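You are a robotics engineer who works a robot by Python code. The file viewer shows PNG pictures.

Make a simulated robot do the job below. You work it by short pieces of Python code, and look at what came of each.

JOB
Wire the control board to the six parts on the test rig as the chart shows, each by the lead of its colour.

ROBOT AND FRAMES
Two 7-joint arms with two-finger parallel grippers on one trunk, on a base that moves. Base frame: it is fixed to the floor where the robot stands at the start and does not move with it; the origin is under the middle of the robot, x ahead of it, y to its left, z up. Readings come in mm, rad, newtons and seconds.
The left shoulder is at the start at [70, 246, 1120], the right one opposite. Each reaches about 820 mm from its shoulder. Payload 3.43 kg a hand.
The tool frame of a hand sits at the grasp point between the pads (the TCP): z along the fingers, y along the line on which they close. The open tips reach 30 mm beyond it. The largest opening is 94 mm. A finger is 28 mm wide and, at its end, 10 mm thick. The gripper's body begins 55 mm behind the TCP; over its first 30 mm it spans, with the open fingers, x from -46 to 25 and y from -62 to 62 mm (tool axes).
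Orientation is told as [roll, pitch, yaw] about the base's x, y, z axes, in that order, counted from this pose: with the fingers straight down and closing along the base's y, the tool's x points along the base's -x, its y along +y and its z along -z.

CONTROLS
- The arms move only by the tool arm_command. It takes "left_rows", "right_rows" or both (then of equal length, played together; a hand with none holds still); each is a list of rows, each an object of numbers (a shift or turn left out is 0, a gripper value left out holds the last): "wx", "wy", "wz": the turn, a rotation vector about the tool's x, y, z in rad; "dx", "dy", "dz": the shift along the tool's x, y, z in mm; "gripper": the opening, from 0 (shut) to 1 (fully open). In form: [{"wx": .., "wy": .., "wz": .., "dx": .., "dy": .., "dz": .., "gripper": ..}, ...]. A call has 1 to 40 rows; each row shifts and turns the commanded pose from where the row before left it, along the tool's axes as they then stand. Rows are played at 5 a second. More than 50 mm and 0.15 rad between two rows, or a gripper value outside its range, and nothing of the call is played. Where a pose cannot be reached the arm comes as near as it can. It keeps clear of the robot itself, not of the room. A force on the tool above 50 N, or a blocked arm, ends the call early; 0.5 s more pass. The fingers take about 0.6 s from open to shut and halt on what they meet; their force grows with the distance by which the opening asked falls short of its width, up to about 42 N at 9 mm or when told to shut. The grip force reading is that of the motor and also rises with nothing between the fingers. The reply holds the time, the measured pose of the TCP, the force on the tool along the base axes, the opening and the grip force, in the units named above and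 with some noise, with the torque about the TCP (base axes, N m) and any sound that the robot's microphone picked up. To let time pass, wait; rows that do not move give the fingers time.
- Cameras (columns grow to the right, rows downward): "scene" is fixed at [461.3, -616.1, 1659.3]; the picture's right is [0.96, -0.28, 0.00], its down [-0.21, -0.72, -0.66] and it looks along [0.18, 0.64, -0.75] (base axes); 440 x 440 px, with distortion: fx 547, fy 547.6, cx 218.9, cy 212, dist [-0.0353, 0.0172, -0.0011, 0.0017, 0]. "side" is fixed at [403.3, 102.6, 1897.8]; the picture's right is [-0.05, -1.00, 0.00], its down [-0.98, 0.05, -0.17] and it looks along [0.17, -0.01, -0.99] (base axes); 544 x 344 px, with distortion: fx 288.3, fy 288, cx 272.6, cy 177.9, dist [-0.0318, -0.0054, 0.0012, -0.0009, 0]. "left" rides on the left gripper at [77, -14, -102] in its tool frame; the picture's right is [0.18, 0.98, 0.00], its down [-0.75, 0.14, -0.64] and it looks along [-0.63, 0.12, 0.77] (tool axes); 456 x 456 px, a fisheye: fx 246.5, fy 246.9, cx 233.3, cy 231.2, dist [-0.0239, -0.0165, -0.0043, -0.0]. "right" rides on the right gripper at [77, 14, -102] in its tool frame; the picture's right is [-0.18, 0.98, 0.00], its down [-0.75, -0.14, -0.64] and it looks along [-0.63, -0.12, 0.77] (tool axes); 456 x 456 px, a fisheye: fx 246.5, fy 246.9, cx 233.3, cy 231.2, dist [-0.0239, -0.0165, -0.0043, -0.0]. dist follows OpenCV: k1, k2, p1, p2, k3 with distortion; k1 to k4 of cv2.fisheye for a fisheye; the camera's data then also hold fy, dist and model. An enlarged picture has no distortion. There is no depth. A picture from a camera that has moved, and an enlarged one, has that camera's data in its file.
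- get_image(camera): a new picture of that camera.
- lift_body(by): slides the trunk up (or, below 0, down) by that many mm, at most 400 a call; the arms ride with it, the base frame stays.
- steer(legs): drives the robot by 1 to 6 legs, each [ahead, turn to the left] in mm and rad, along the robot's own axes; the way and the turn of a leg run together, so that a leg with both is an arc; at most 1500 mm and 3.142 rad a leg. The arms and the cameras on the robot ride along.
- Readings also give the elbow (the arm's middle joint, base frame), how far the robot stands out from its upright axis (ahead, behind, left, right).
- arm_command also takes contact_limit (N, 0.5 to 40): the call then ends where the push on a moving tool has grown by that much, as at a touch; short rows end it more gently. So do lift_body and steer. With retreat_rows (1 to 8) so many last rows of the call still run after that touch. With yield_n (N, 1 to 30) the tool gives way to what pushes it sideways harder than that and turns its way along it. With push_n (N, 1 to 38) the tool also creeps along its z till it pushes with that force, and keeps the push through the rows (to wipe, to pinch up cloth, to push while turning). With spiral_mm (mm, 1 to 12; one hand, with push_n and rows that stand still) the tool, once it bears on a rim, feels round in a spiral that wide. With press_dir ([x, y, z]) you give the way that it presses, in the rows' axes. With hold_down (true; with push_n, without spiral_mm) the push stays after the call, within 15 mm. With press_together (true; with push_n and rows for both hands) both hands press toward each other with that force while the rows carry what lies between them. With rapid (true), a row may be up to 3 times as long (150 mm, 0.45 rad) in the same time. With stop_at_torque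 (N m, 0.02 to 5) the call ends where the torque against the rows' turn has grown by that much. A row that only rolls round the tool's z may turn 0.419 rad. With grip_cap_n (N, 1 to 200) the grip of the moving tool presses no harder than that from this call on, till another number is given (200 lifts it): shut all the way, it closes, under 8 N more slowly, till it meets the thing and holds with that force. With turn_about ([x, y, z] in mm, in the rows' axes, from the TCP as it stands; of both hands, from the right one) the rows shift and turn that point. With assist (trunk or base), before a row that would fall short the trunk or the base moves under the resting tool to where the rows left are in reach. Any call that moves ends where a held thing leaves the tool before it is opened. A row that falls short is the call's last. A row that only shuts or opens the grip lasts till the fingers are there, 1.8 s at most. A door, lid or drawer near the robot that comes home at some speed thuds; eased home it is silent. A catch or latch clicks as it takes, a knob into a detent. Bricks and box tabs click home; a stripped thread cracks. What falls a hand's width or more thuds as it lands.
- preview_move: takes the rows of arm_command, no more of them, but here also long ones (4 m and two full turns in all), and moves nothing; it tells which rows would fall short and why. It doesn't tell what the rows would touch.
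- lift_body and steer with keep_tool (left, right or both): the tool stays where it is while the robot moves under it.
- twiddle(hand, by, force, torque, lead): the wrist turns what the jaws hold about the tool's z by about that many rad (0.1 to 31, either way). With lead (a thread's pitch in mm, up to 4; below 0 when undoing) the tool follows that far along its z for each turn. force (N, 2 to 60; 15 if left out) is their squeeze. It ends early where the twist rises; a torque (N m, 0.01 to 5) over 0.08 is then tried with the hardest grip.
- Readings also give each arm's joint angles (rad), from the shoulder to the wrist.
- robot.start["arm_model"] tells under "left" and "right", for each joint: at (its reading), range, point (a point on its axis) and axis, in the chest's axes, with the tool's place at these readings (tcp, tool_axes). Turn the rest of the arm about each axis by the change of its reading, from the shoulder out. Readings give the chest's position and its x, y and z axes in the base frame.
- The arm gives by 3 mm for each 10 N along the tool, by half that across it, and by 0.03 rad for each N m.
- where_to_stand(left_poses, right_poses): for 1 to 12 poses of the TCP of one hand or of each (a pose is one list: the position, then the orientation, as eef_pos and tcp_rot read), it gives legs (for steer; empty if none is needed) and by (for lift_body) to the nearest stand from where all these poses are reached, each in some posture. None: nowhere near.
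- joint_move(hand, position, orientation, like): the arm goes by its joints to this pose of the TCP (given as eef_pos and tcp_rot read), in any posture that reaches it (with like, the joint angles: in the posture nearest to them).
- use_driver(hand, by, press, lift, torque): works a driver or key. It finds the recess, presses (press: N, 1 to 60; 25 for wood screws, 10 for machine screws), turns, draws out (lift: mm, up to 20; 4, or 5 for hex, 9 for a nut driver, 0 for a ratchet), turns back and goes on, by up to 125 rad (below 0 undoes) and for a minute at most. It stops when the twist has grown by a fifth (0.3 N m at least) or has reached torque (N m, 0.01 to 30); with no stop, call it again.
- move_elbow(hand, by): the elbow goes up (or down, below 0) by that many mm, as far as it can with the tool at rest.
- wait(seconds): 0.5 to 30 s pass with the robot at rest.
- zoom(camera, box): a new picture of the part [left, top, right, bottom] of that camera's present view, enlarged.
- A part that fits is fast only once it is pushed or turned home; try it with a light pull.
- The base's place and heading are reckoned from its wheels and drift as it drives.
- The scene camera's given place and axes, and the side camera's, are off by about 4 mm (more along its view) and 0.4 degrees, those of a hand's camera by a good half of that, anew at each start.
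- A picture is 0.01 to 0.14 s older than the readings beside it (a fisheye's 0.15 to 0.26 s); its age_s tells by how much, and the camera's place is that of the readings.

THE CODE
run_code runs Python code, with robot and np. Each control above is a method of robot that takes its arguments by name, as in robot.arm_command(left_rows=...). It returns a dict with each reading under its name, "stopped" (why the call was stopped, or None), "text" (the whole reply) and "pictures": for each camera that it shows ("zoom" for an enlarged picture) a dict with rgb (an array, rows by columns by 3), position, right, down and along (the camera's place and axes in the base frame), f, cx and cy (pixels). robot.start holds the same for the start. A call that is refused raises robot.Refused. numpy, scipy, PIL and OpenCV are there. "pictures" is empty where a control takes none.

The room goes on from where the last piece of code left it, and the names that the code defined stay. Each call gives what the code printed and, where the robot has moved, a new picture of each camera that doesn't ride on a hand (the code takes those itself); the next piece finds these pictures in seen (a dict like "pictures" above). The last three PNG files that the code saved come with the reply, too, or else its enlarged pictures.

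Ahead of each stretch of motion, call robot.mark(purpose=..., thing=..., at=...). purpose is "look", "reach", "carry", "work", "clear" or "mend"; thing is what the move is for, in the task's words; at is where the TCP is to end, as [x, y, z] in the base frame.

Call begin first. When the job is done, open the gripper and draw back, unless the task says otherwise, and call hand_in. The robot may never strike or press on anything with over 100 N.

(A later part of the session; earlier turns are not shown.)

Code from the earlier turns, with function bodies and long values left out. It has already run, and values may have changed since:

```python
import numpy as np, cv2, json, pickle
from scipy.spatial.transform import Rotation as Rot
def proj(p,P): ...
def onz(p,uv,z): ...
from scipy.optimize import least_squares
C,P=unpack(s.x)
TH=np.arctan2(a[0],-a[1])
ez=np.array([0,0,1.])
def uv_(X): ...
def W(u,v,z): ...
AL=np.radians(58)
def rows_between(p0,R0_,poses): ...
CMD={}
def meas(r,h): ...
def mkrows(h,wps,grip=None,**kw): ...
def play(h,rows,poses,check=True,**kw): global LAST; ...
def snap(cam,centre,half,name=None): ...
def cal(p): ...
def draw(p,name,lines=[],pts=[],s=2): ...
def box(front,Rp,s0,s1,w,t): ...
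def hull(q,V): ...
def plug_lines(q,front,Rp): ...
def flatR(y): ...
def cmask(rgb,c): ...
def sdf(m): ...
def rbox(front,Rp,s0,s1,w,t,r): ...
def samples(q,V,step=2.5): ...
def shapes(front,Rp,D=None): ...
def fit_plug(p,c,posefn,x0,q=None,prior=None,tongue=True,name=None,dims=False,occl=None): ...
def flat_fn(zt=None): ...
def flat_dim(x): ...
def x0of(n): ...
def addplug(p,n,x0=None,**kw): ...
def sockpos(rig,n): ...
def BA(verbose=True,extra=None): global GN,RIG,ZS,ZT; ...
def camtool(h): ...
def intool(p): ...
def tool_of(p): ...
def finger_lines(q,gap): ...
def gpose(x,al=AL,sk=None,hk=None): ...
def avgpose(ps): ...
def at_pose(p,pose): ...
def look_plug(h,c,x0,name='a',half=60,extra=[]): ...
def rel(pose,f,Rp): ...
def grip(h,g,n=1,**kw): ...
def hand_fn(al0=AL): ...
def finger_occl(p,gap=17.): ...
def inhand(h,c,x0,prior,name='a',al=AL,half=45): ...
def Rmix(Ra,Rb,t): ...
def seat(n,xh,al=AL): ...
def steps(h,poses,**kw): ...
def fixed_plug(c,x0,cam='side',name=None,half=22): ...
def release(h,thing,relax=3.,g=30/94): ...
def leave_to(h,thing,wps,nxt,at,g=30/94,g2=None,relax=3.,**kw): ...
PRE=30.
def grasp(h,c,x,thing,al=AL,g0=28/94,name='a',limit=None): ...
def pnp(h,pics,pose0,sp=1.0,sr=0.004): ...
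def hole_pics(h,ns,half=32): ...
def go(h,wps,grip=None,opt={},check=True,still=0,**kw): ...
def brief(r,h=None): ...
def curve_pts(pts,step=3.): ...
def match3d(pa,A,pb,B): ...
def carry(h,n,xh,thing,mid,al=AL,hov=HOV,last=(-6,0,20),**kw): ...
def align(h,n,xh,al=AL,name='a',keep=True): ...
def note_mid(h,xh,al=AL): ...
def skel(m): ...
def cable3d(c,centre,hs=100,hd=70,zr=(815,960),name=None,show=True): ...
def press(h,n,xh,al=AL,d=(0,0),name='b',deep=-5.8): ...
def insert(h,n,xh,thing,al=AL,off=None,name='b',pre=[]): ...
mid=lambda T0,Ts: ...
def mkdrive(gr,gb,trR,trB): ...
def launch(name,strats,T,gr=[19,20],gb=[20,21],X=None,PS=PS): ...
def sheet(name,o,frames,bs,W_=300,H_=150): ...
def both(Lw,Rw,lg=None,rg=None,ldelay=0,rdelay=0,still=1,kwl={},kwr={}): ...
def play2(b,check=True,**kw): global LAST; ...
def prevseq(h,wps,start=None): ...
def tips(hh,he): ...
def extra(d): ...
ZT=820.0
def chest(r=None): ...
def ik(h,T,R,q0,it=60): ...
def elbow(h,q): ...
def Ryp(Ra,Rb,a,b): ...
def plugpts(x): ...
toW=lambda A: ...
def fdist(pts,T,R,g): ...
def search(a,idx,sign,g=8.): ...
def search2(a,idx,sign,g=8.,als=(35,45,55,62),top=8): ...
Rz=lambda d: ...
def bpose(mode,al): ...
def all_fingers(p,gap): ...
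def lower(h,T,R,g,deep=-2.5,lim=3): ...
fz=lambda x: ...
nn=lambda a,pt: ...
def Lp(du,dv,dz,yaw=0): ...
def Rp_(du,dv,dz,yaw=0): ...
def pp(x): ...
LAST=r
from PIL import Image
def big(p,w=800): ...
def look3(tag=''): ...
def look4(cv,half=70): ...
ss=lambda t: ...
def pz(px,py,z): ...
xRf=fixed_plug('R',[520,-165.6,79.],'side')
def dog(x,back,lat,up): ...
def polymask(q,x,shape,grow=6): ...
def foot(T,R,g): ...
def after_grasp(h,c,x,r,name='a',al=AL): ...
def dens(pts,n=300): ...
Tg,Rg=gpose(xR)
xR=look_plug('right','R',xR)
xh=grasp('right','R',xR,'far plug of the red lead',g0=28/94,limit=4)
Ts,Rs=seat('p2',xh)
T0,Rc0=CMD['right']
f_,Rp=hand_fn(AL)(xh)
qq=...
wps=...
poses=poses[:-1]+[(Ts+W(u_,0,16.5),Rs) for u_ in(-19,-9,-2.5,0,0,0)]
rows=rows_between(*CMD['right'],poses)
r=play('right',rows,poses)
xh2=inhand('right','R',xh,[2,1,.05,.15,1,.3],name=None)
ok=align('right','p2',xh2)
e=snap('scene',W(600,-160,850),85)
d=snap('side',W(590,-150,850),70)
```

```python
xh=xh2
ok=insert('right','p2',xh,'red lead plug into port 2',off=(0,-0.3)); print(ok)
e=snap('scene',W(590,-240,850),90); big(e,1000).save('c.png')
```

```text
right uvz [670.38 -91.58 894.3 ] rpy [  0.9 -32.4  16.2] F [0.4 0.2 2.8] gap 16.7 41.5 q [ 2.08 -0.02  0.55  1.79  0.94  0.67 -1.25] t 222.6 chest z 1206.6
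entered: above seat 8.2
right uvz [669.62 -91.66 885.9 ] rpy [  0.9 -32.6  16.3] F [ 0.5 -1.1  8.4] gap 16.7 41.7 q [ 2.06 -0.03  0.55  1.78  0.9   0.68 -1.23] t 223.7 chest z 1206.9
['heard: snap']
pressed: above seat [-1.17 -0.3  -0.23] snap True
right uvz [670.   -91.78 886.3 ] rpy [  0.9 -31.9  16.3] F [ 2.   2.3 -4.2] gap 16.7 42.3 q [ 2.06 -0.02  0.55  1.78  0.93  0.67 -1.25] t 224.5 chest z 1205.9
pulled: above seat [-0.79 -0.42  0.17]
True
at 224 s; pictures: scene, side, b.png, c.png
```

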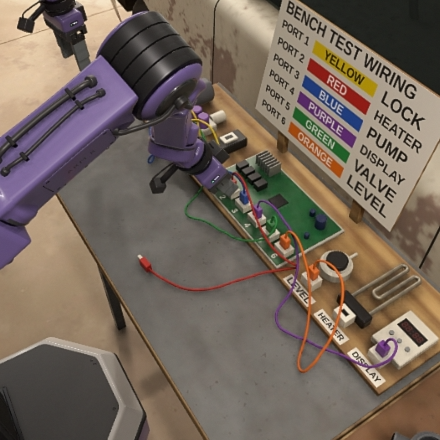

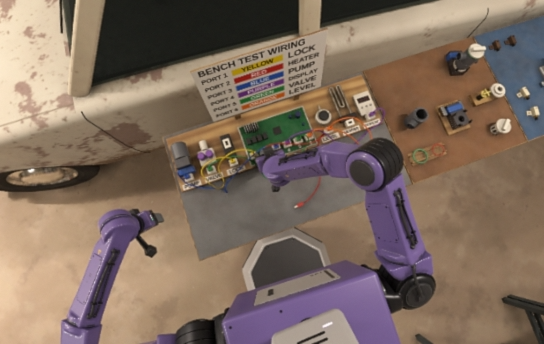

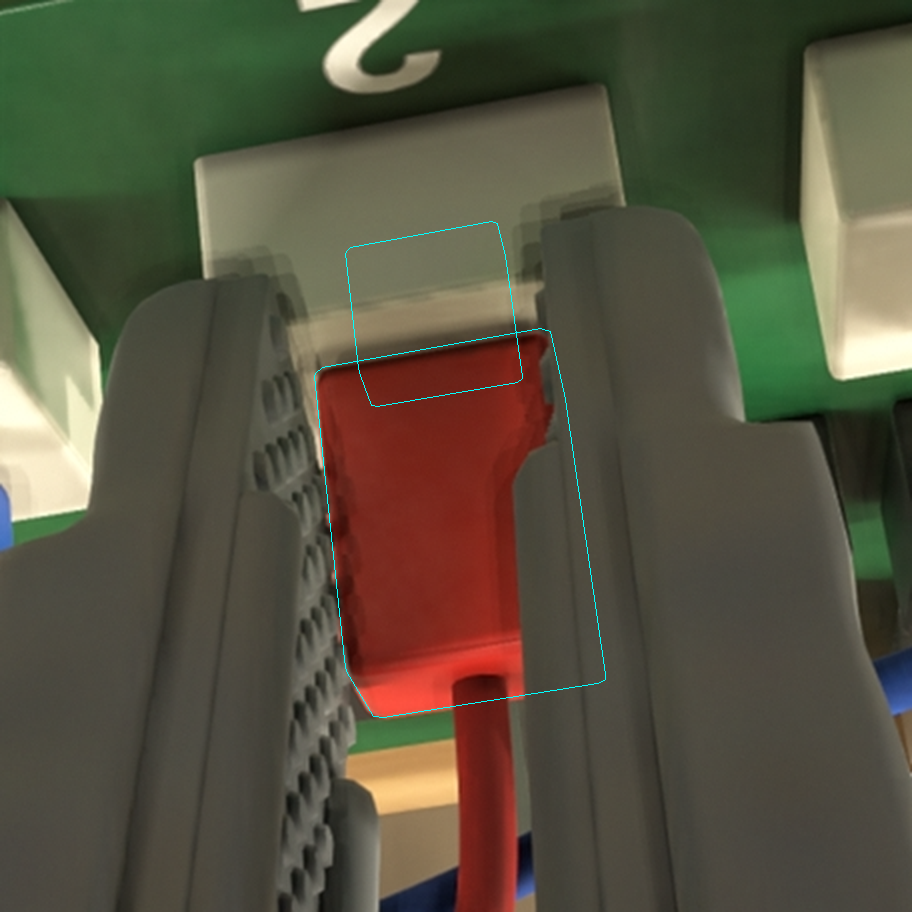

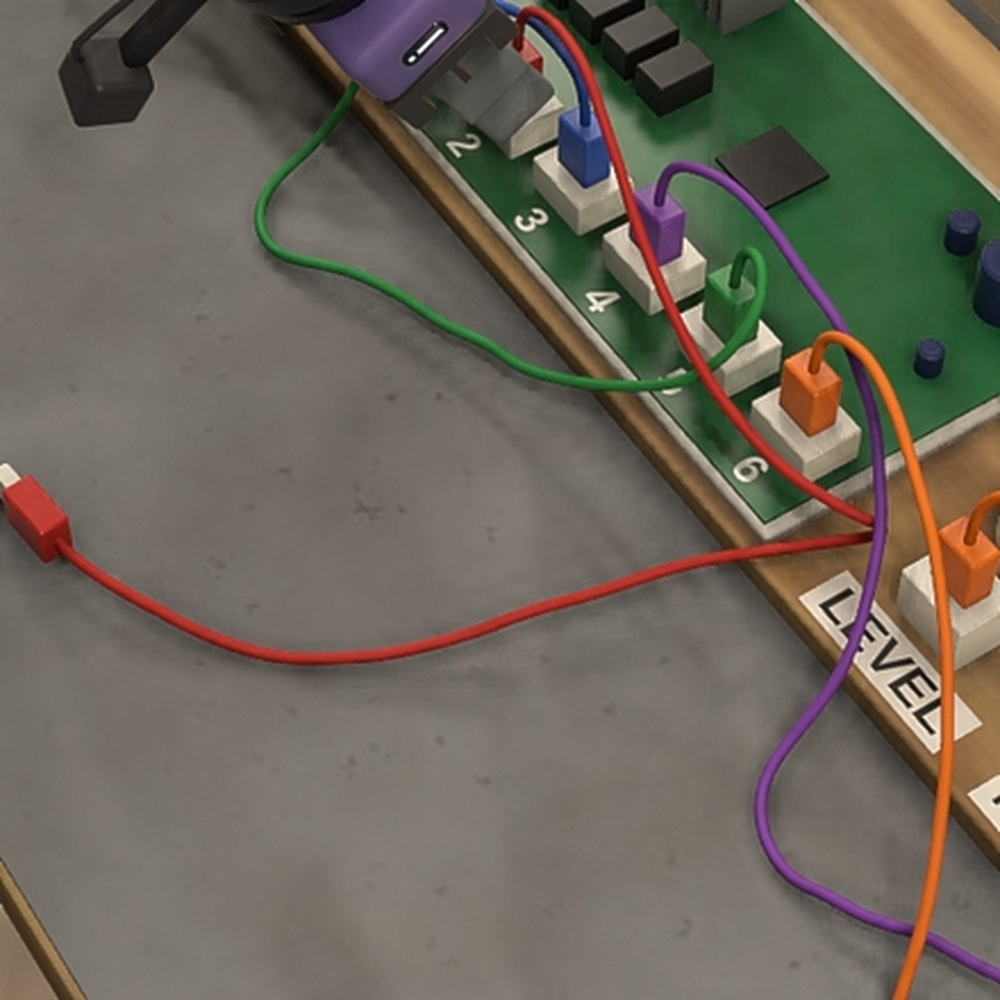

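```python
e=snap('scene',W(462,-140,829),37); d=snap('side',W(462,-140,829),23)
im=Image.new('RGB',(1600,800)); im.paste(big(e),(0,0)); im.paste(big(d),(800,0)); im.save('a.png')
e2=snap('scene',W(675,-310,850),37); d2=snap('side',W(675,-310,850),28)
im=Image.new('RGB',(1600,800)); im.paste(big(e2),(0,0)); im.paste(big(d2),(800,0)); im.save('b.png')
big(robot.get_image(camera='right')['pictures']['right'],912).save('c.png')
```

```text
at 224 s; pictures: a.png, b.png, c.png
```

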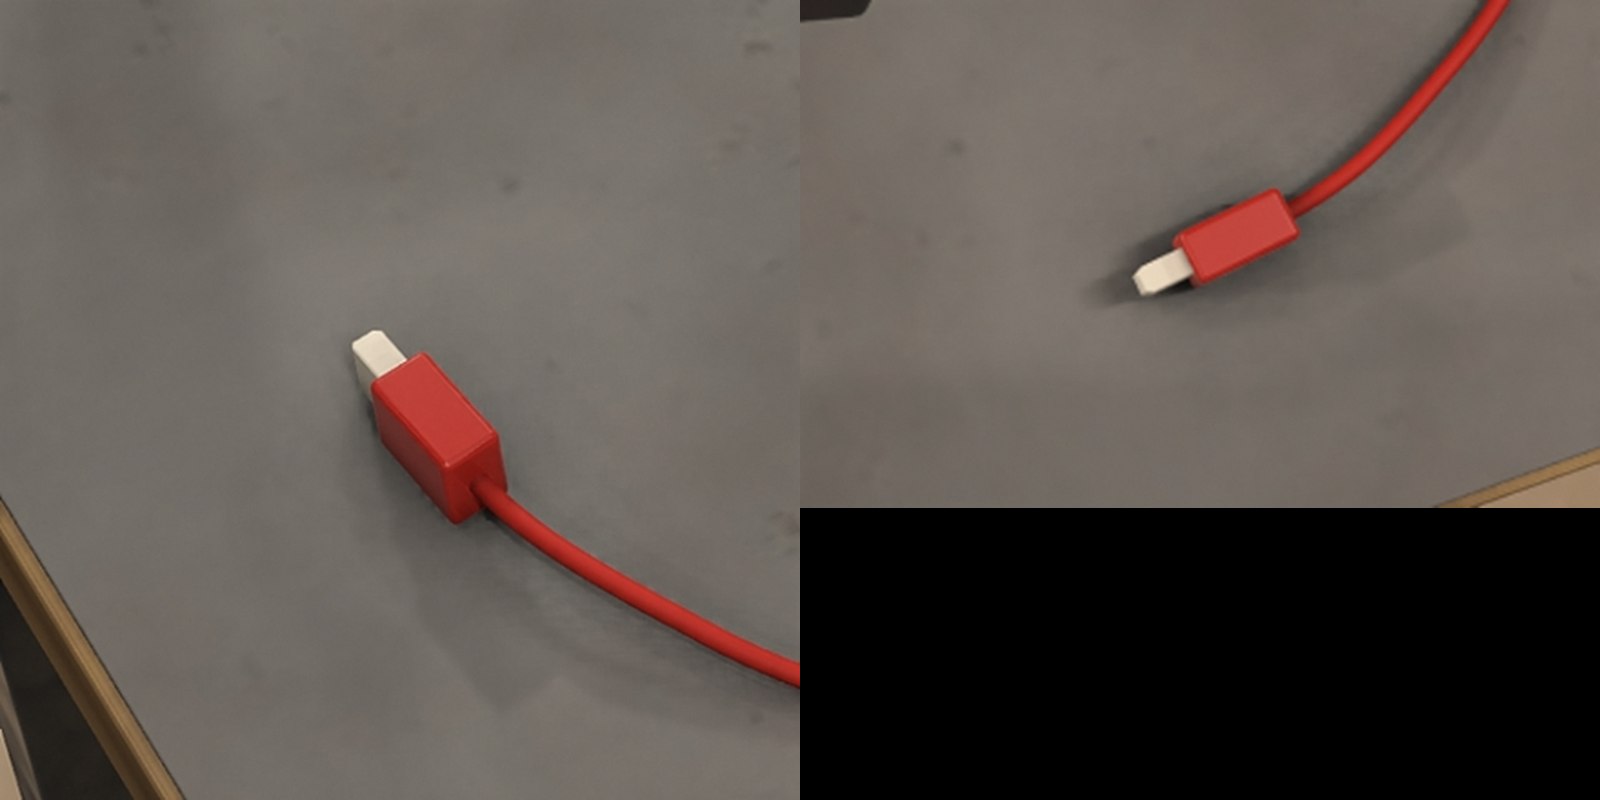

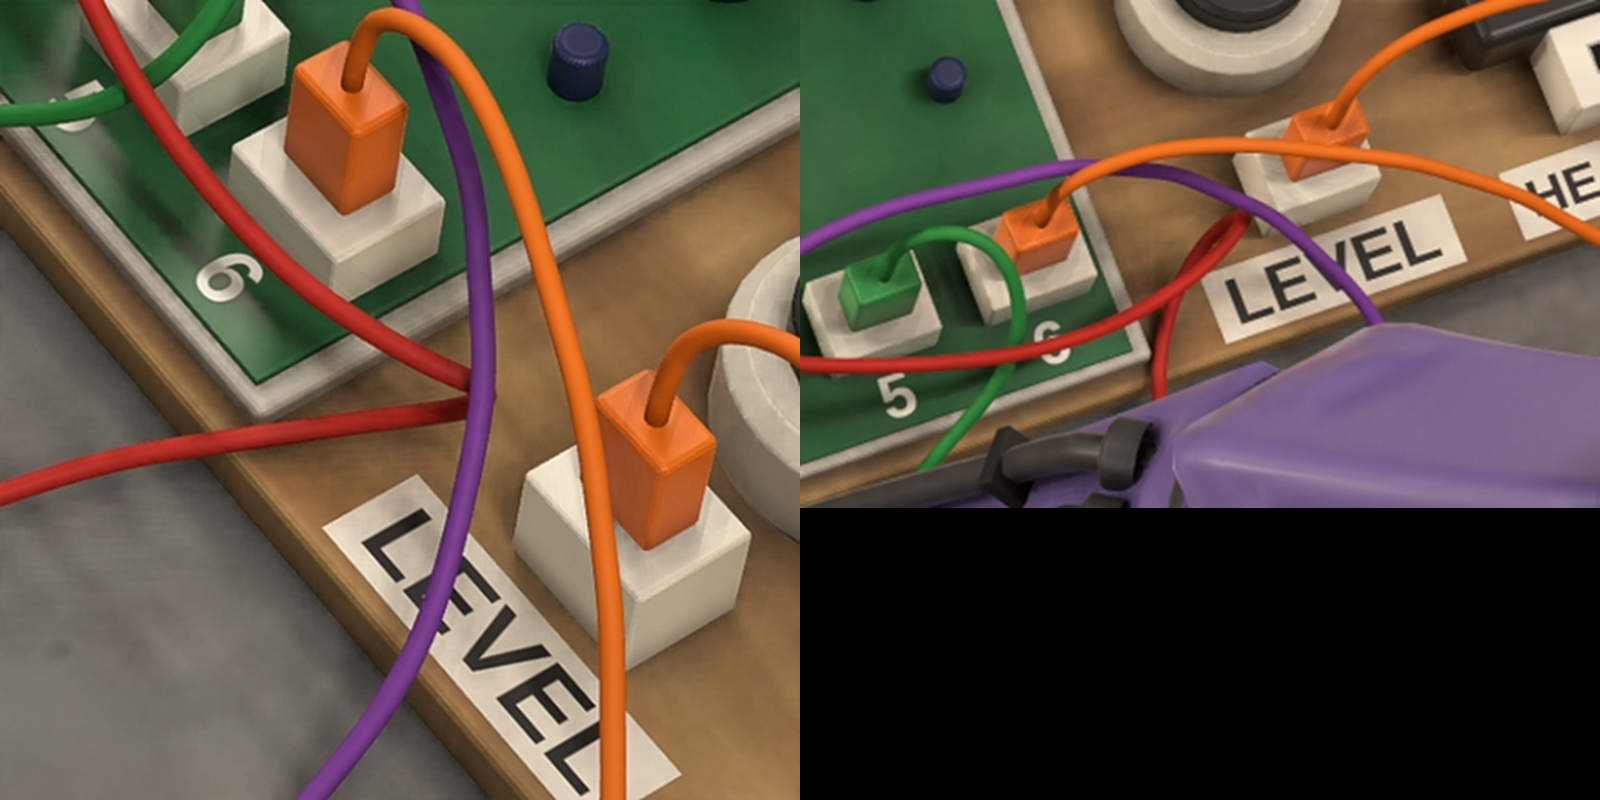

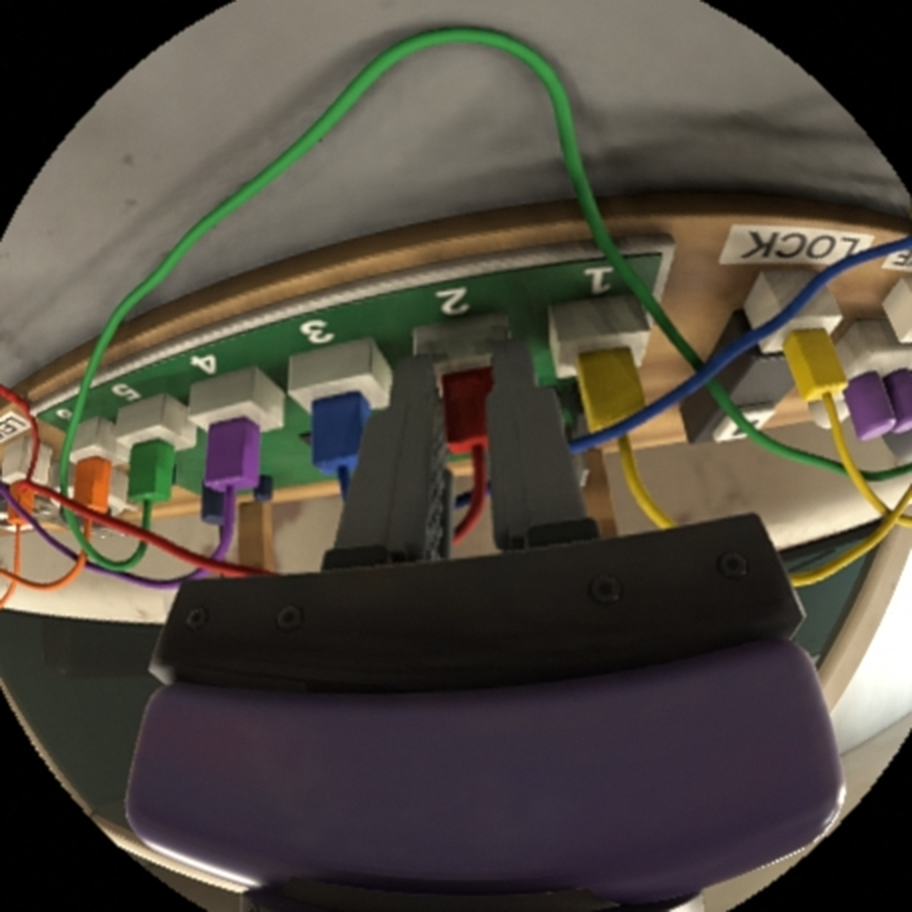

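```python
RX90=Rot.from_euler('x',90,degrees=True).as_matrix()
def edge_fn(): return lambda x:(W(x[0],x[1],ZT+9),flatR(TH+np.radians(x[2]))@RX90)
q=cal(d); k=d['rgb'].shape[1]/800
a_=uv_(onz(q,np.array([388,262])*k,838.)); b_=uv_(onz(q,np.array([488,212])*k,838.)); x0=np.r_[a_[:2],np.degrees(np.arctan2(*(a_-b_)[1::-1]))]; print(x0)
xE,e_,fr=fit_plug(d,'R',edge_fn(),x0,name='a'); print(xE,e_,fr)
xE2,e_,fr=fit_plug(e,'R',edge_fn(),xE,name='b'); print(xE2,e_,fr); xE=(xE+xE2)/2
# dog(): lat>0 is to the left of the heading, here toward the table's front edge
Tp,Rq=dog(xE,0,5.5,34); T0,Rc0=CMD['right']; print(uv_(Tp))
out=(T0-2.5*ez-30*Rc0[:,2]+6*ez,Rc0)
wps=[(W(605,-95,932),Rmix(Rc0,Rq,.15)),(W(520,-135,918),Rmix(Rc0,Rq,.68)),(Tp+W(8,-2,12),Rmix(Rc0,Rq,.97)),(Tp,Rq)]
rows,poses=mkrows('right',[out]+wps)
print(len(rows),robot.preview_move(right_rows=rows)['text'])
qq=np.array(LAST['right_joint angles'])
for T_,R_ in poses:
    qq,ok=ik('right',T_,R_,qq)
    print(uv_(T_).round(0),'tip',uv_(T_+R_@[0,0,30]).round(0),'cam',uv_(T_+R_@[77,14,-102]).round(0),'body',uv_(T_+R_@[-46,62,-55]).round(0),uv_(T_+R_@[-46,-62,-55]).round(0),qq.round(2),ok)
print(prevseq('right',[w_ for w_ in poses]+[dog(xE,0,5.5,12),dog(xE,0,26,16),dog(xE,0,15,0)]))
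```

```text
[ 462.01 -135.35   96.86]
[ 462.76 -135.8    95.26] 0.24468050335665364 0.7333333333333333
[ 462.79 -136.63   95.1 ] 0.09831828651118765 0.8725490196078431
[ 460.15 -168.1   882.37]
18 every row is in reach
[664. -92. 897.] tip [680. -92. 871.] cam [545. -78. 943.] body [675. -31. 969.] [ 674. -155.  967.] [ 2.1  -0.01  0.56  1.82  0.94  0.68 -1.24] True
[645. -93. 916.] tip [660. -92. 890.] cam [528. -76. 968.] body [660. -35. 990.] [ 655. -158.  984.] [ 2.17  0.03  0.59  1.91  1.02  0.68 -1.26] True
[624. -94. 926.] tip [637. -92. 899.] cam [513. -74. 987.] body [ 649.  -42. 1001.] [ 634. -165.  988.] [ 2.2   0.1   0.62  1.97  1.12  0.67 -1.27] True
[606. -96. 930.] tip [616. -94. 902.] cam [ 501.  -73. 1002.] body [ 640.  -53. 1007.] [ 615. -172.  986.] [ 2.21  0.17  0.64  2.02  1.23  0.65 -1.29] True
[ 593. -101.  930.] tip [602. -97. 902.] cam [ 497.  -76. 1011.] body [ 637.  -65. 1007.] [ 602. -181.  979.] [ 2.2   0.25  0.65  2.04  1.33  0.63 -1.32] True
[ 583. -105.  928.] tip [ 590. -100.  900.] cam [ 495.  -80. 1019.] body [ 635.  -79. 1003.] [ 589. -190.  971.] [ 2.18  0.33  0.66  2.05  1.42  0.61 -1.36] True
[ 573. -110.  927.] tip [ 578. -103.  898.] cam [ 495.  -86. 1026.] body [632. -93. 999.] [ 576. -198.  963.] [ 2.15  0.41  0.67  2.07  1.52  0.6  -1.4 ] True
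[ 562. -115.  925.] tip [ 565. -106.  897.] cam [ 494.  -93. 1032.] body [ 628. -108.  993.] [ 561. -205.  954.] [ 2.12  0.5   0.68  2.08  1.61  0.6  -1.45] True
[ 552. -120.  923.] tip [ 553. -109.  895.] cam [ 494. -101. 1037.] body [ 623. -123.  986.] [ 546. -212.  946.] [ 2.08  0.58  0.7   2.09  1.69  0.6  -1.49] True
[ 541. -125.  922.] tip [ 542. -112.  894.] cam [ 495. -111. 1041.] body [ 617. -138.  977.] [ 531. -218.  938.] [ 2.04  0.67  0.71  2.11  1.77  0.6  -1.54] True
[ 531. -130.  920.] tip [ 530. -115.  894.] cam [ 495. -122. 1043.] body [ 609. -152.  968.] [ 514. -223.  931.] [ 1.99  0.76  0.73  2.12  1.85  0.61 -1.58] True
[ 520. -135.  917.] tip [ 519. -119.  893.] cam [ 495. -134. 1043.] body [ 600. -167.  957.] [ 498. -227.  923.] [ 1.94  0.85  0.75  2.13  1.92  0.61 -1.62] True
[ 509. -143.  913.] tip [ 507. -124.  890.] cam [ 494. -149. 1040.] body [ 589. -182.  943.] [ 480. -233.  914.] [ 1.88  0.94  0.77  2.14  2.    0.62 -1.68] True
[ 498. -150.  908.] tip [ 495. -130.  886.] cam [ 492. -165. 1035.] body [ 577. -198.  929.] [ 462. -238.  905.] [ 1.81  1.03  0.79  2.14  2.08  0.63 -1.74] True
[ 486. -158.  902.] tip [ 483. -136.  883.] cam [ 489. -182. 1029.] body [ 563. -212.  913.] [ 444. -243.  897.] [ 1.73  1.11  0.81  2.15  2.17  0.64 -1.81] True
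[ 474. -165.  896.] tip [ 471. -141.  878.] cam [ 485. -199. 1019.] body [ 547. -225.  897.] [ 425. -246.  888.] [ 1.65  1.18  0.84  2.14  2.27  0.65 -1.88] True
[ 464. -168.  886.] tip [ 461. -143.  870.] cam [ 480. -210. 1007.] body [ 533. -232.  879.] [ 410. -245.  877.] [ 1.56  1.22  0.87  2.13  2.37  0.64 -1.96] True
[ 460. -168.  882.] tip [ 458. -143.  866.] cam [ 478. -212. 1002.] body [ 528. -233.  873.] [ 405. -244.  873.] [ 1.53  1.23  0.88  2.13  2.4   0.64 -1.98] True
ok
at 224 s; pictures: scene, side, a.png, b.png
```

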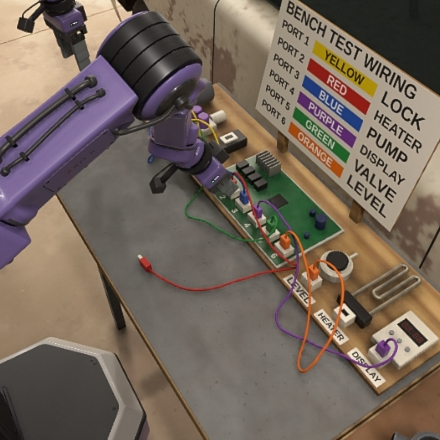

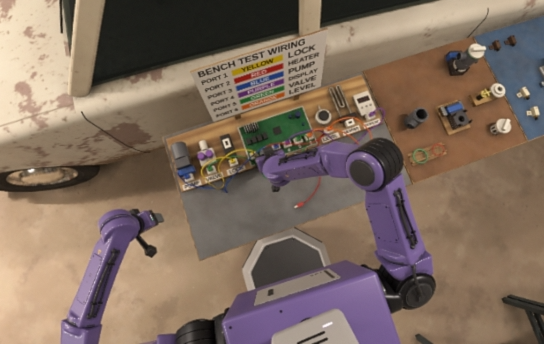

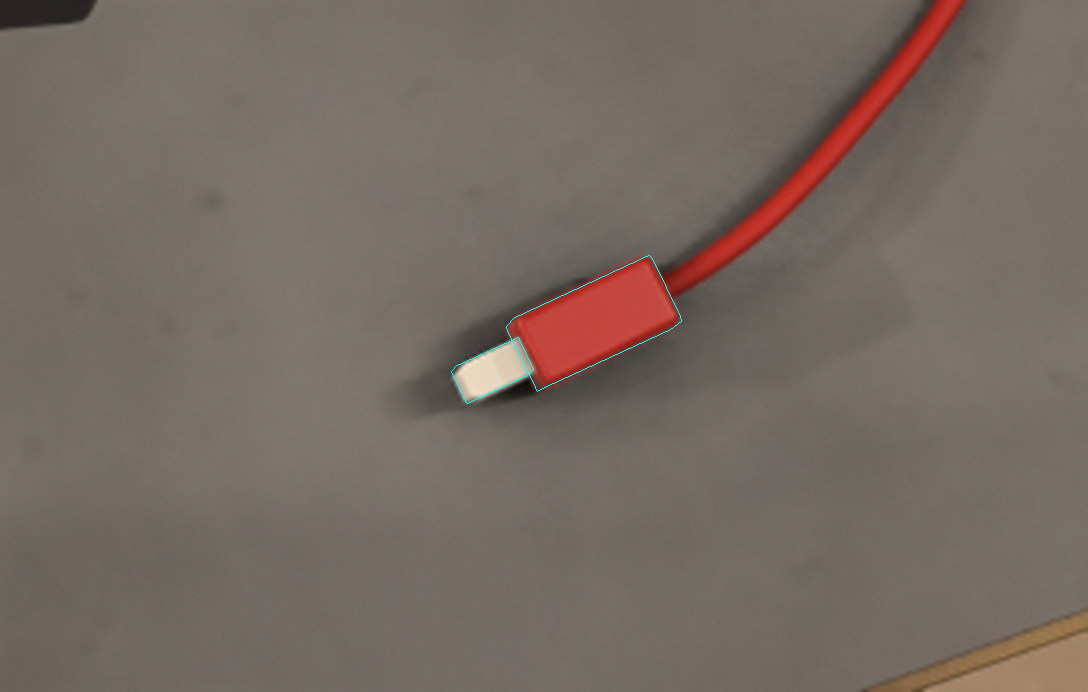

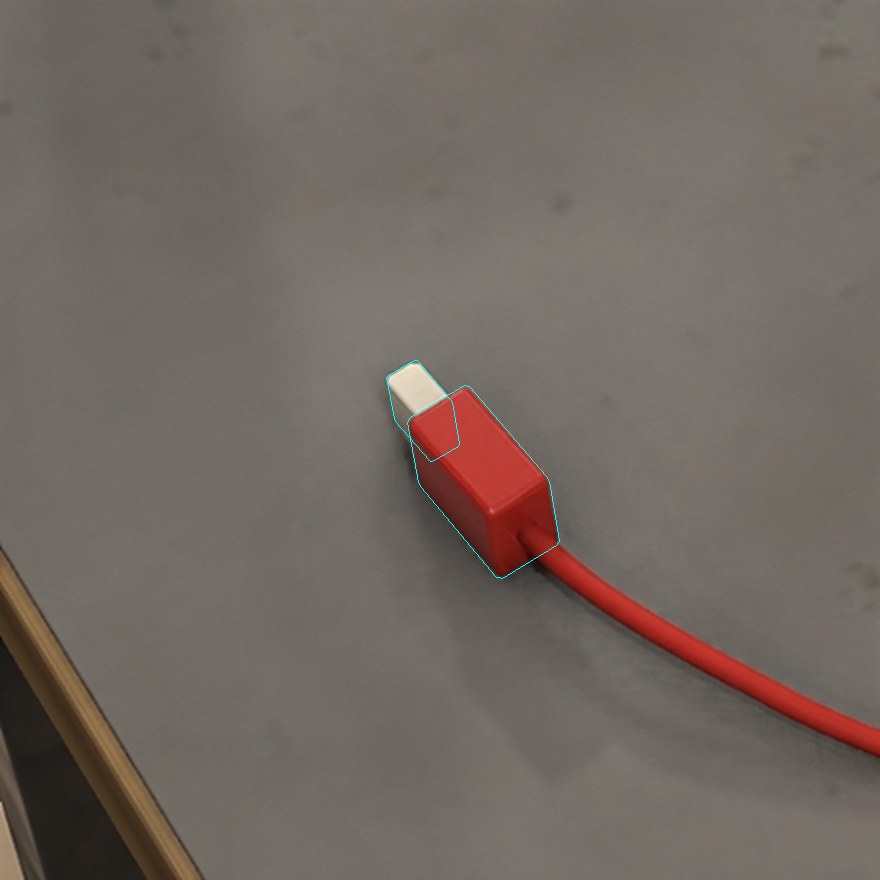

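```python
r=leave_to('right','red lead plug in port 2',wps,'other plug of the red lead',dog(xE,0,5.5,12)[0],relax=2.5,g2=30/94,still=1)
p=snap('right',W(xE[0],xE[1]-8,ZT+9),60); pose=avgpose([tool_of(p),meas(LAST,'right')]); CMD['right']=pose
xE3,e_,fr=fit_plug(p,'R',edge_fn(),xE,q=at_pose(p,pose),name='a'); print(xE3,e_,fr)
print('cam',uv_(tool_of(p)[0]),'read',uv_(meas(LAST,'right')[0]))
e=snap('scene',W(660,-170,860),70); big(e,900).save('b.png')
```

```text
right uvz [ 459.35 -169.98  884.9 ] rpy [ -0.2  58.  -68.2] F [-0.7 -0.4  0. ] gap 29.8 0.0 q [ 1.52  1.23  0.9   2.12  2.39  0.65 -1.98] t 229.4 chest z 1206.5
rows 19 err [-0.79 -1.88  2.53] [-0.05  0.08  0.07]
[ 462.2  -135.63   94.94] 0.3055863028463991 0.8761061946902655
cam [ 460.11 -170.31  884.1 ] read [ 459.35 -169.98  884.9 ]
at 229 s; pictures: scene, side, a.png, b.png
```

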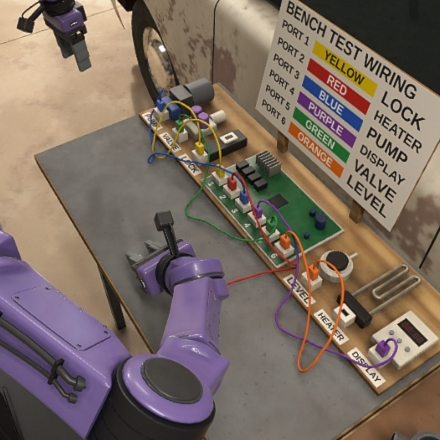

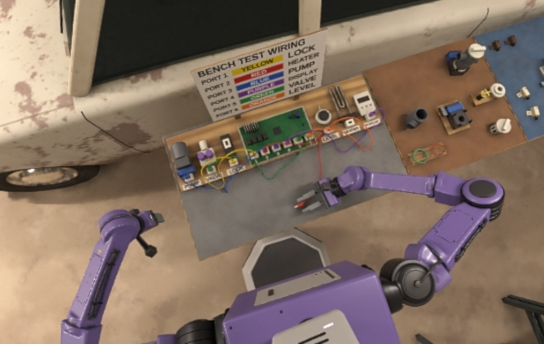

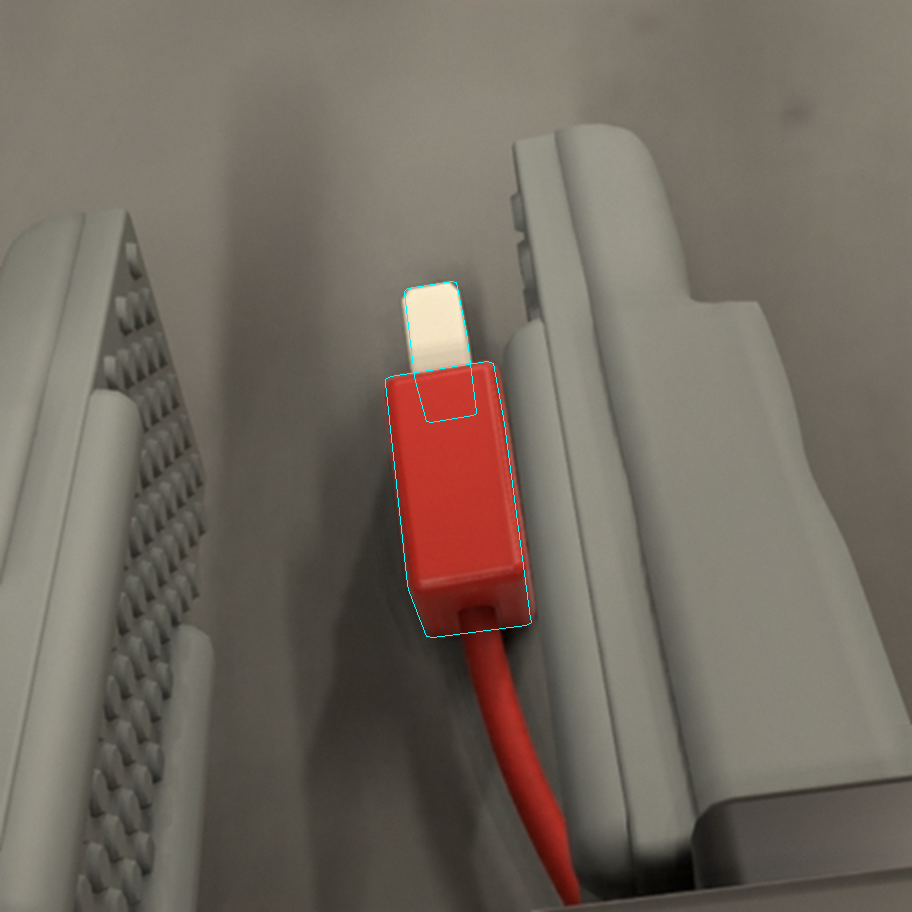

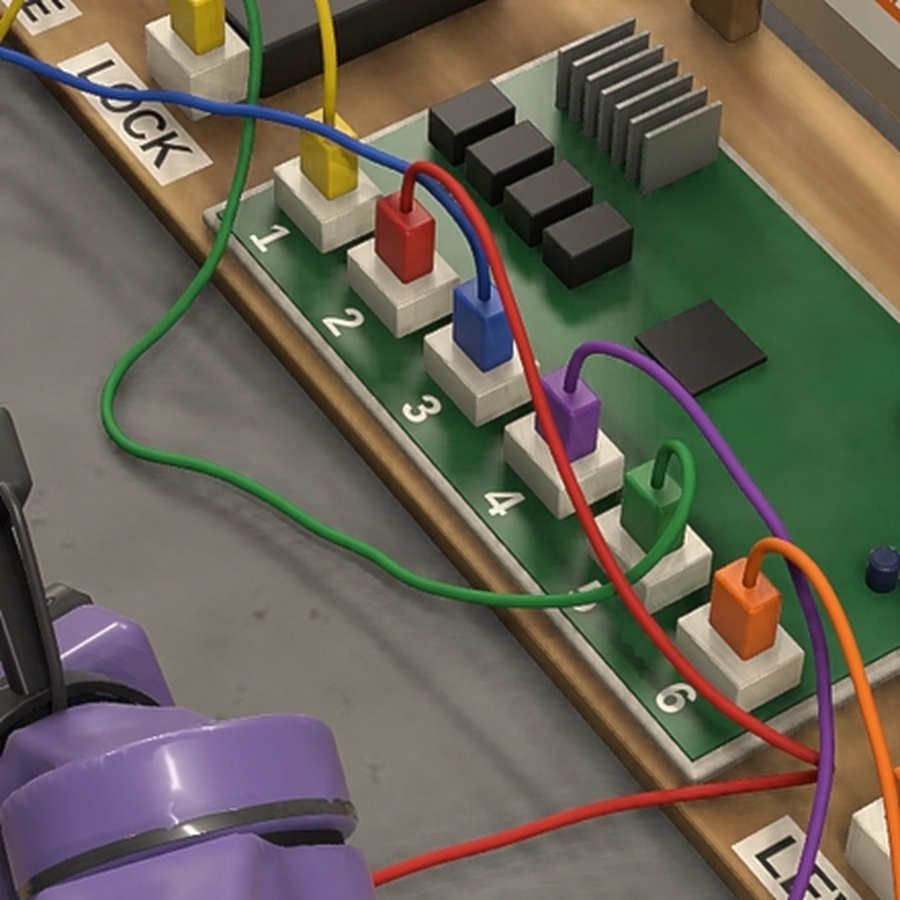

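```python
xE=xE3
poses=[dog(xE,0,5.5,u_) for u_ in(27,19,13.5)]+[dog(xE,0,6.5,11.5),dog(xE,0,9,11.5)]+[dog(xE,0,9+t_,z_-1) for t_,z_ in((3.1,14.9),(6.7,16.5),(10.8,17.3),(15.4,17.0),(17.4,16.5))]
robot.mark(purpose='work',thing='other plug of the red lead, tipped flat',at=[float(a) for a in poses[-1][0]])
r=steps('right',poses,contact_limit=4); print(r['stopped'])
p=snap('right',W(xE[0]-14,xE[1]-8,ZT+6),62); big(p,912).save('a.png')
d=snap('side',W(455,-145,829),24); big(d,1000).save('b.png')
```

```text
right uvz [ 438.97 -168.69  863.5 ] rpy [ -0.2  58.  -68.1] F [-0.4  0.5  0.1] gap 29.8 0.0 q [ 1.44  1.24  0.89  2.13  2.4   0.59 -2.02] t 232.1 chest z 1206.5
None
at 232 s; pictures: scene, side, a.png, b.png
```

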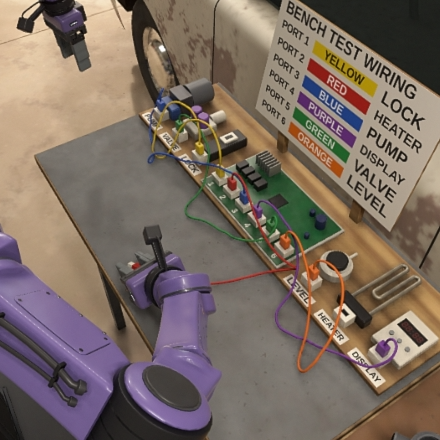

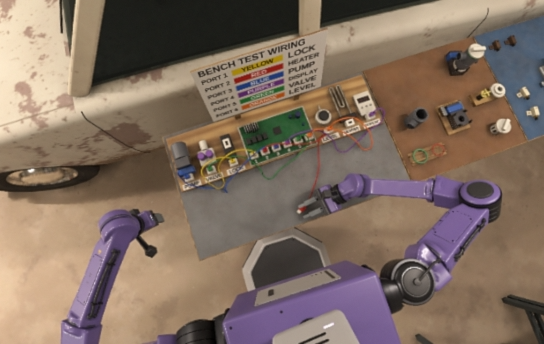

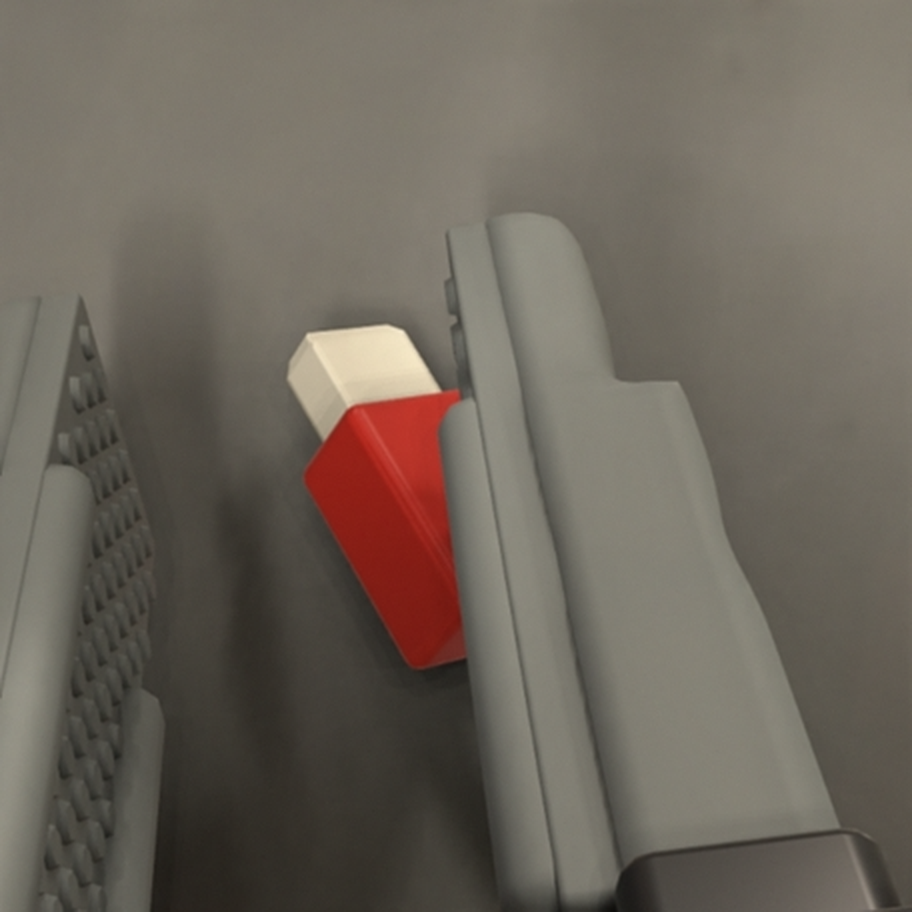

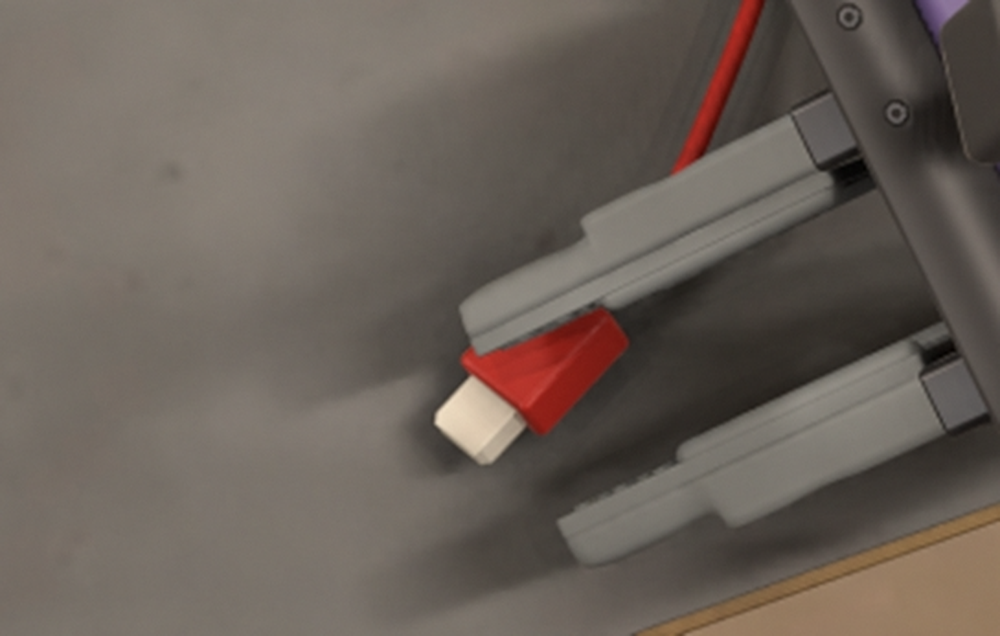

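```python
pose=avgpose([tool_of(p),meas(LAST,'right')]); qh=at_pose(p,pose); qd=cal(d)
def f6(x): return (W(x[0],x[1],ZT+x[2]),flatR(TH+np.radians(x[3]))@Rot.from_euler('YX',[x[4],x[5]],degrees=True).as_matrix())
kh=p['rgb'].shape[1]/912; kd=d['rgb'].shape[1]/1000
# body corners in plug axes (a, left, up) with the plug flat as it will lie
obs=[(qh,np.array([353,406])*kh,[-.4,8.6,5.6]),(qh,np.array([305,479])*kh,[-.4,8.6,-5.6]),(qh,np.array([413,668])*kh,[-23.6,8.6,-5.6]),
     (qh,np.array([308,332])*kh,[10.8,5.6,2.6]),(qh,np.array([393,325])*kh,[10.8,-5.6,2.6]),(qh,np.array([289,372])*kh,[10.8,5.6,-2.6]),
     (qd,np.array([522,408])*kd,[-.4,8.6,5.6]),(qd,np.array([541,433])*kd,[-.4,8.6,-5.6]),(qd,np.array([628,341])*kd,[-23.6,8.6,-5.6]),(qd,np.array([607,311])*kd,[-23.6,8.6,5.6]),(qd,np.array([462,358])*kd,[-.4,-8.6,5.6]),(qd,np.array([436,420])*kd,[10.8,-5.6,2.6])]
def rs(x):
    f,R_=f6(x); return np.concatenate([(proj(q_,f+R_@np.array(c_))-uv)*((f-q_['position'])@q_['along'])/q_['f'] for q_,uv,c_ in obs])
s=least_squares(rs,[445,-145,10,120,0,-33],loss='soft_l1',f_scale=.5); x6=s.x; print(x6,np.abs(s.fun).round(1))
f,R_=f6(x6); Kf=pose[0]+pose[1]@[-14,15,30]; Kn=pose[0]+pose[1]@[-14,-15,30]
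print('corners in plug axes',R_.T@(Kf-f),R_.T@(Kn-f),uv_(Kf),uv_(Kn))
print('lowest',min(V[:,2].min() for V in shapes(f,R_)))
draw(p,'a',lines=[hull(qh,V) for V in shapes(f,R_)])
d2=snap('side',W(570,-270,840),60); big(d2,1100).save('b.png')
e2=snap('scene',P['HEATER']+W(10,-10,10),37); big(e2,900).save('c.png')
```

```text
[ 444.01 -139.57   10.83  117.09    1.12   37.14] [0.4 0.1 0.5 0.  0.  0.5 0.2 0.3 0.  0.  0.4 0.2 0.6 0.4 0.3 0.2 0.3 0.2 0.  0.  0.8 0.4 0.6 0.4]
corners in plug axes [-12.3    0.53   5.09] [ -1.16  22.88 -11.53] [ 451.93 -149.23  835.44] [ 422.05 -152.    835.47]
lowest 821.1208092078089
at 232 s; pictures: a.png, b.png, c.png
```

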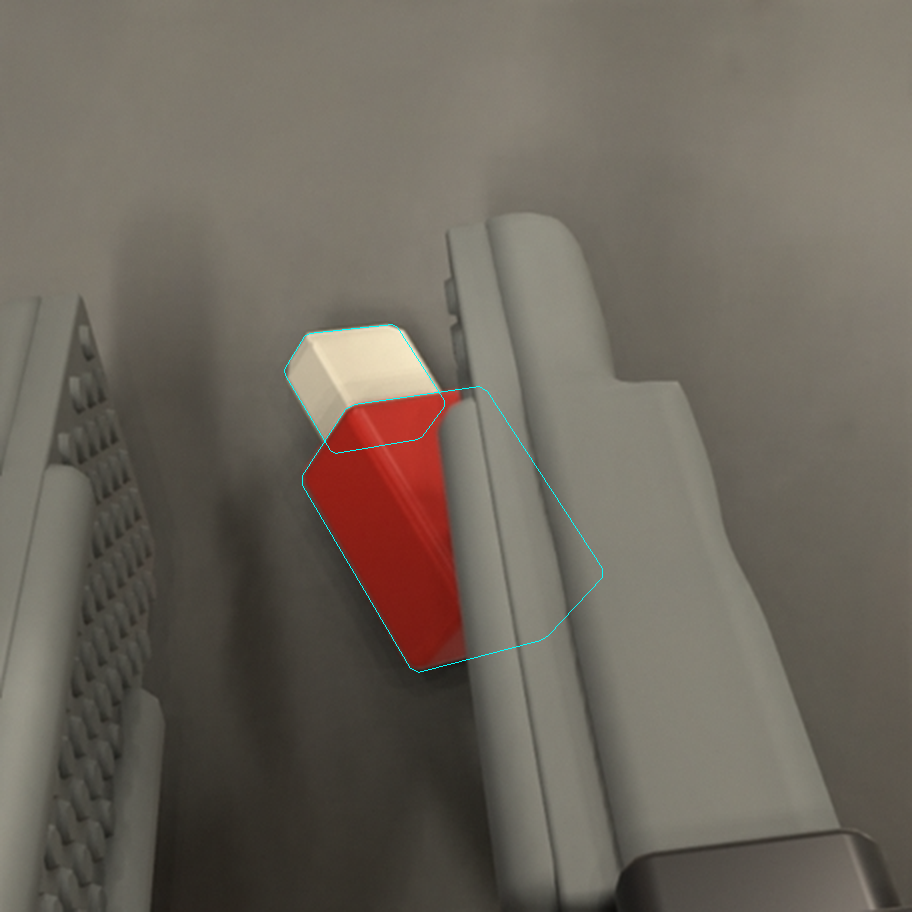

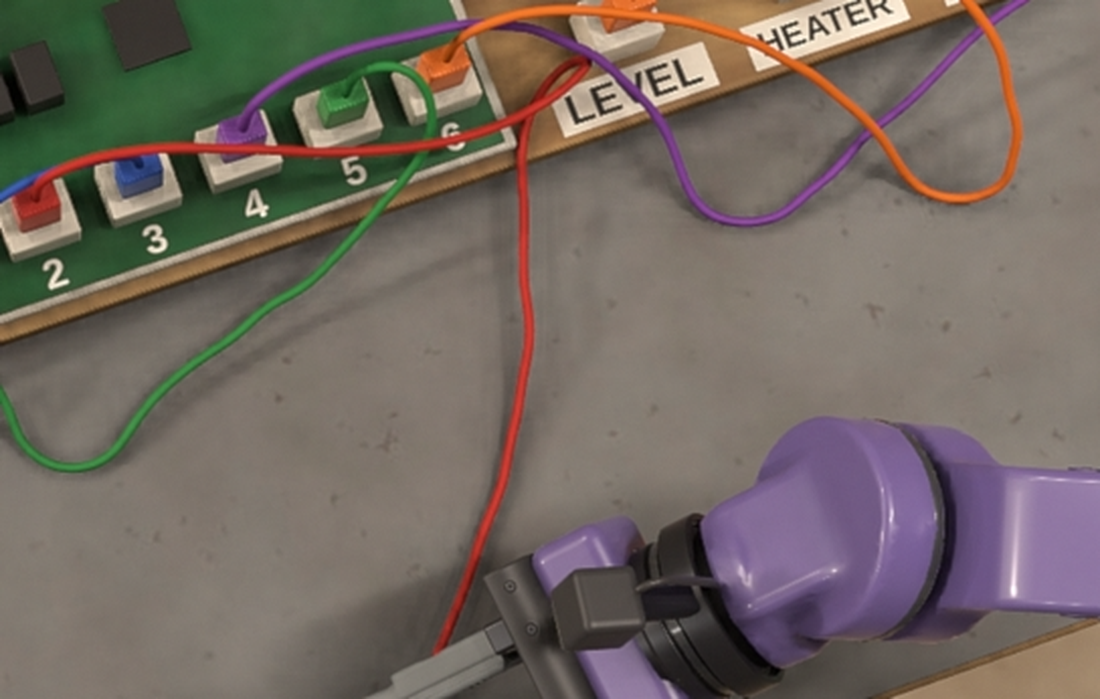

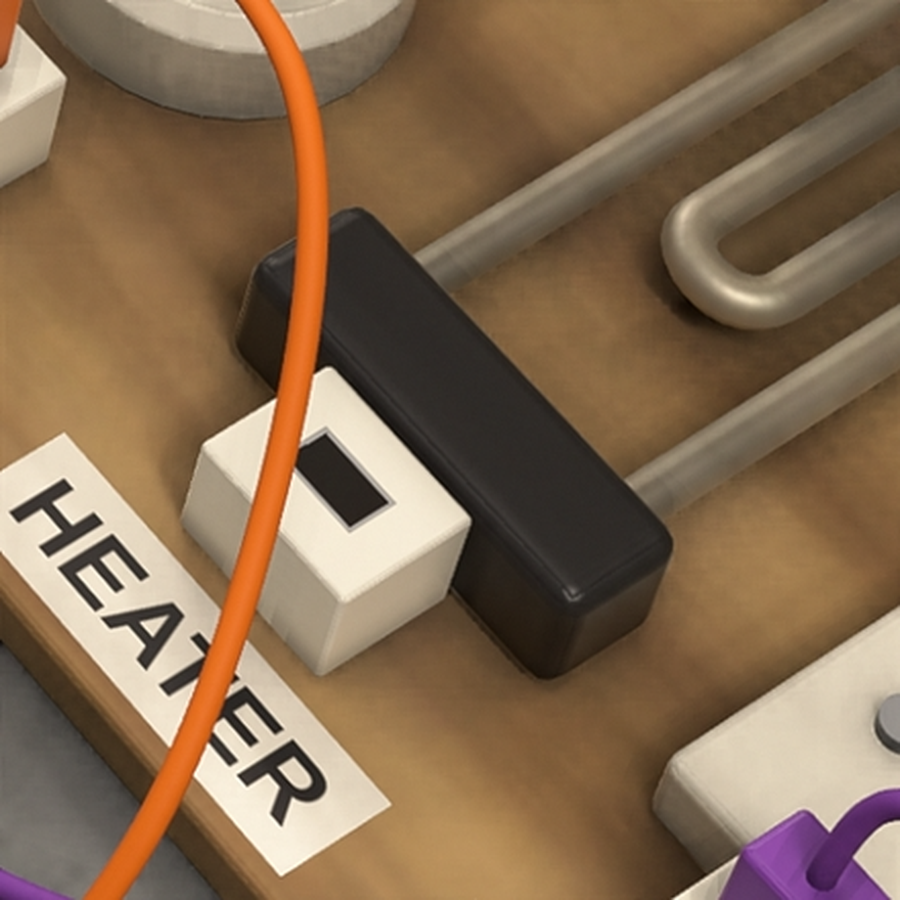

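```python
CMD['right']=pose; T0,Rc0=pose; hd=np.radians(x6[3]); a_=np.array([np.cos(hd),np.sin(hd)]); l_=np.array([-np.sin(hd),np.cos(hd)])
def off(left,back,dz): return (T0+W(*(l_*left-a_*back),dz),Rc0)
poses=[off(3.2,0,-.5),off(6.3,1,-1.9),off(8.8,3,-4.1),off(8.3,8,-4.4),off(7.3,14,-4.4),off(6.8,17,-4.4)]
robot.mark(purpose='work',thing='other plug of the red lead, tipped flat',at=[float(a) for a in poses[-1][0]])
r=steps('right',poses,contact_limit=6); print(r['stopped'])
p=snap('right',W(445,-165,ZT+6),62); big(p,912).save('a.png')
d=snap('side',W(455,-165,829),24); big(d,1000).save('b.png')
```

```text
right uvz [ 440.66 -185.37  859.3 ] rpy [ -0.1  58.  -68.2] F [-0.2 -0.4  0.5] gap 29.8 0.0 q [ 1.43  1.27  0.9   2.1   2.39  0.65 -2.08] t 233.8 chest z 1206.5
None
at 234 s; pictures: scene, side, a.png, b.png
```

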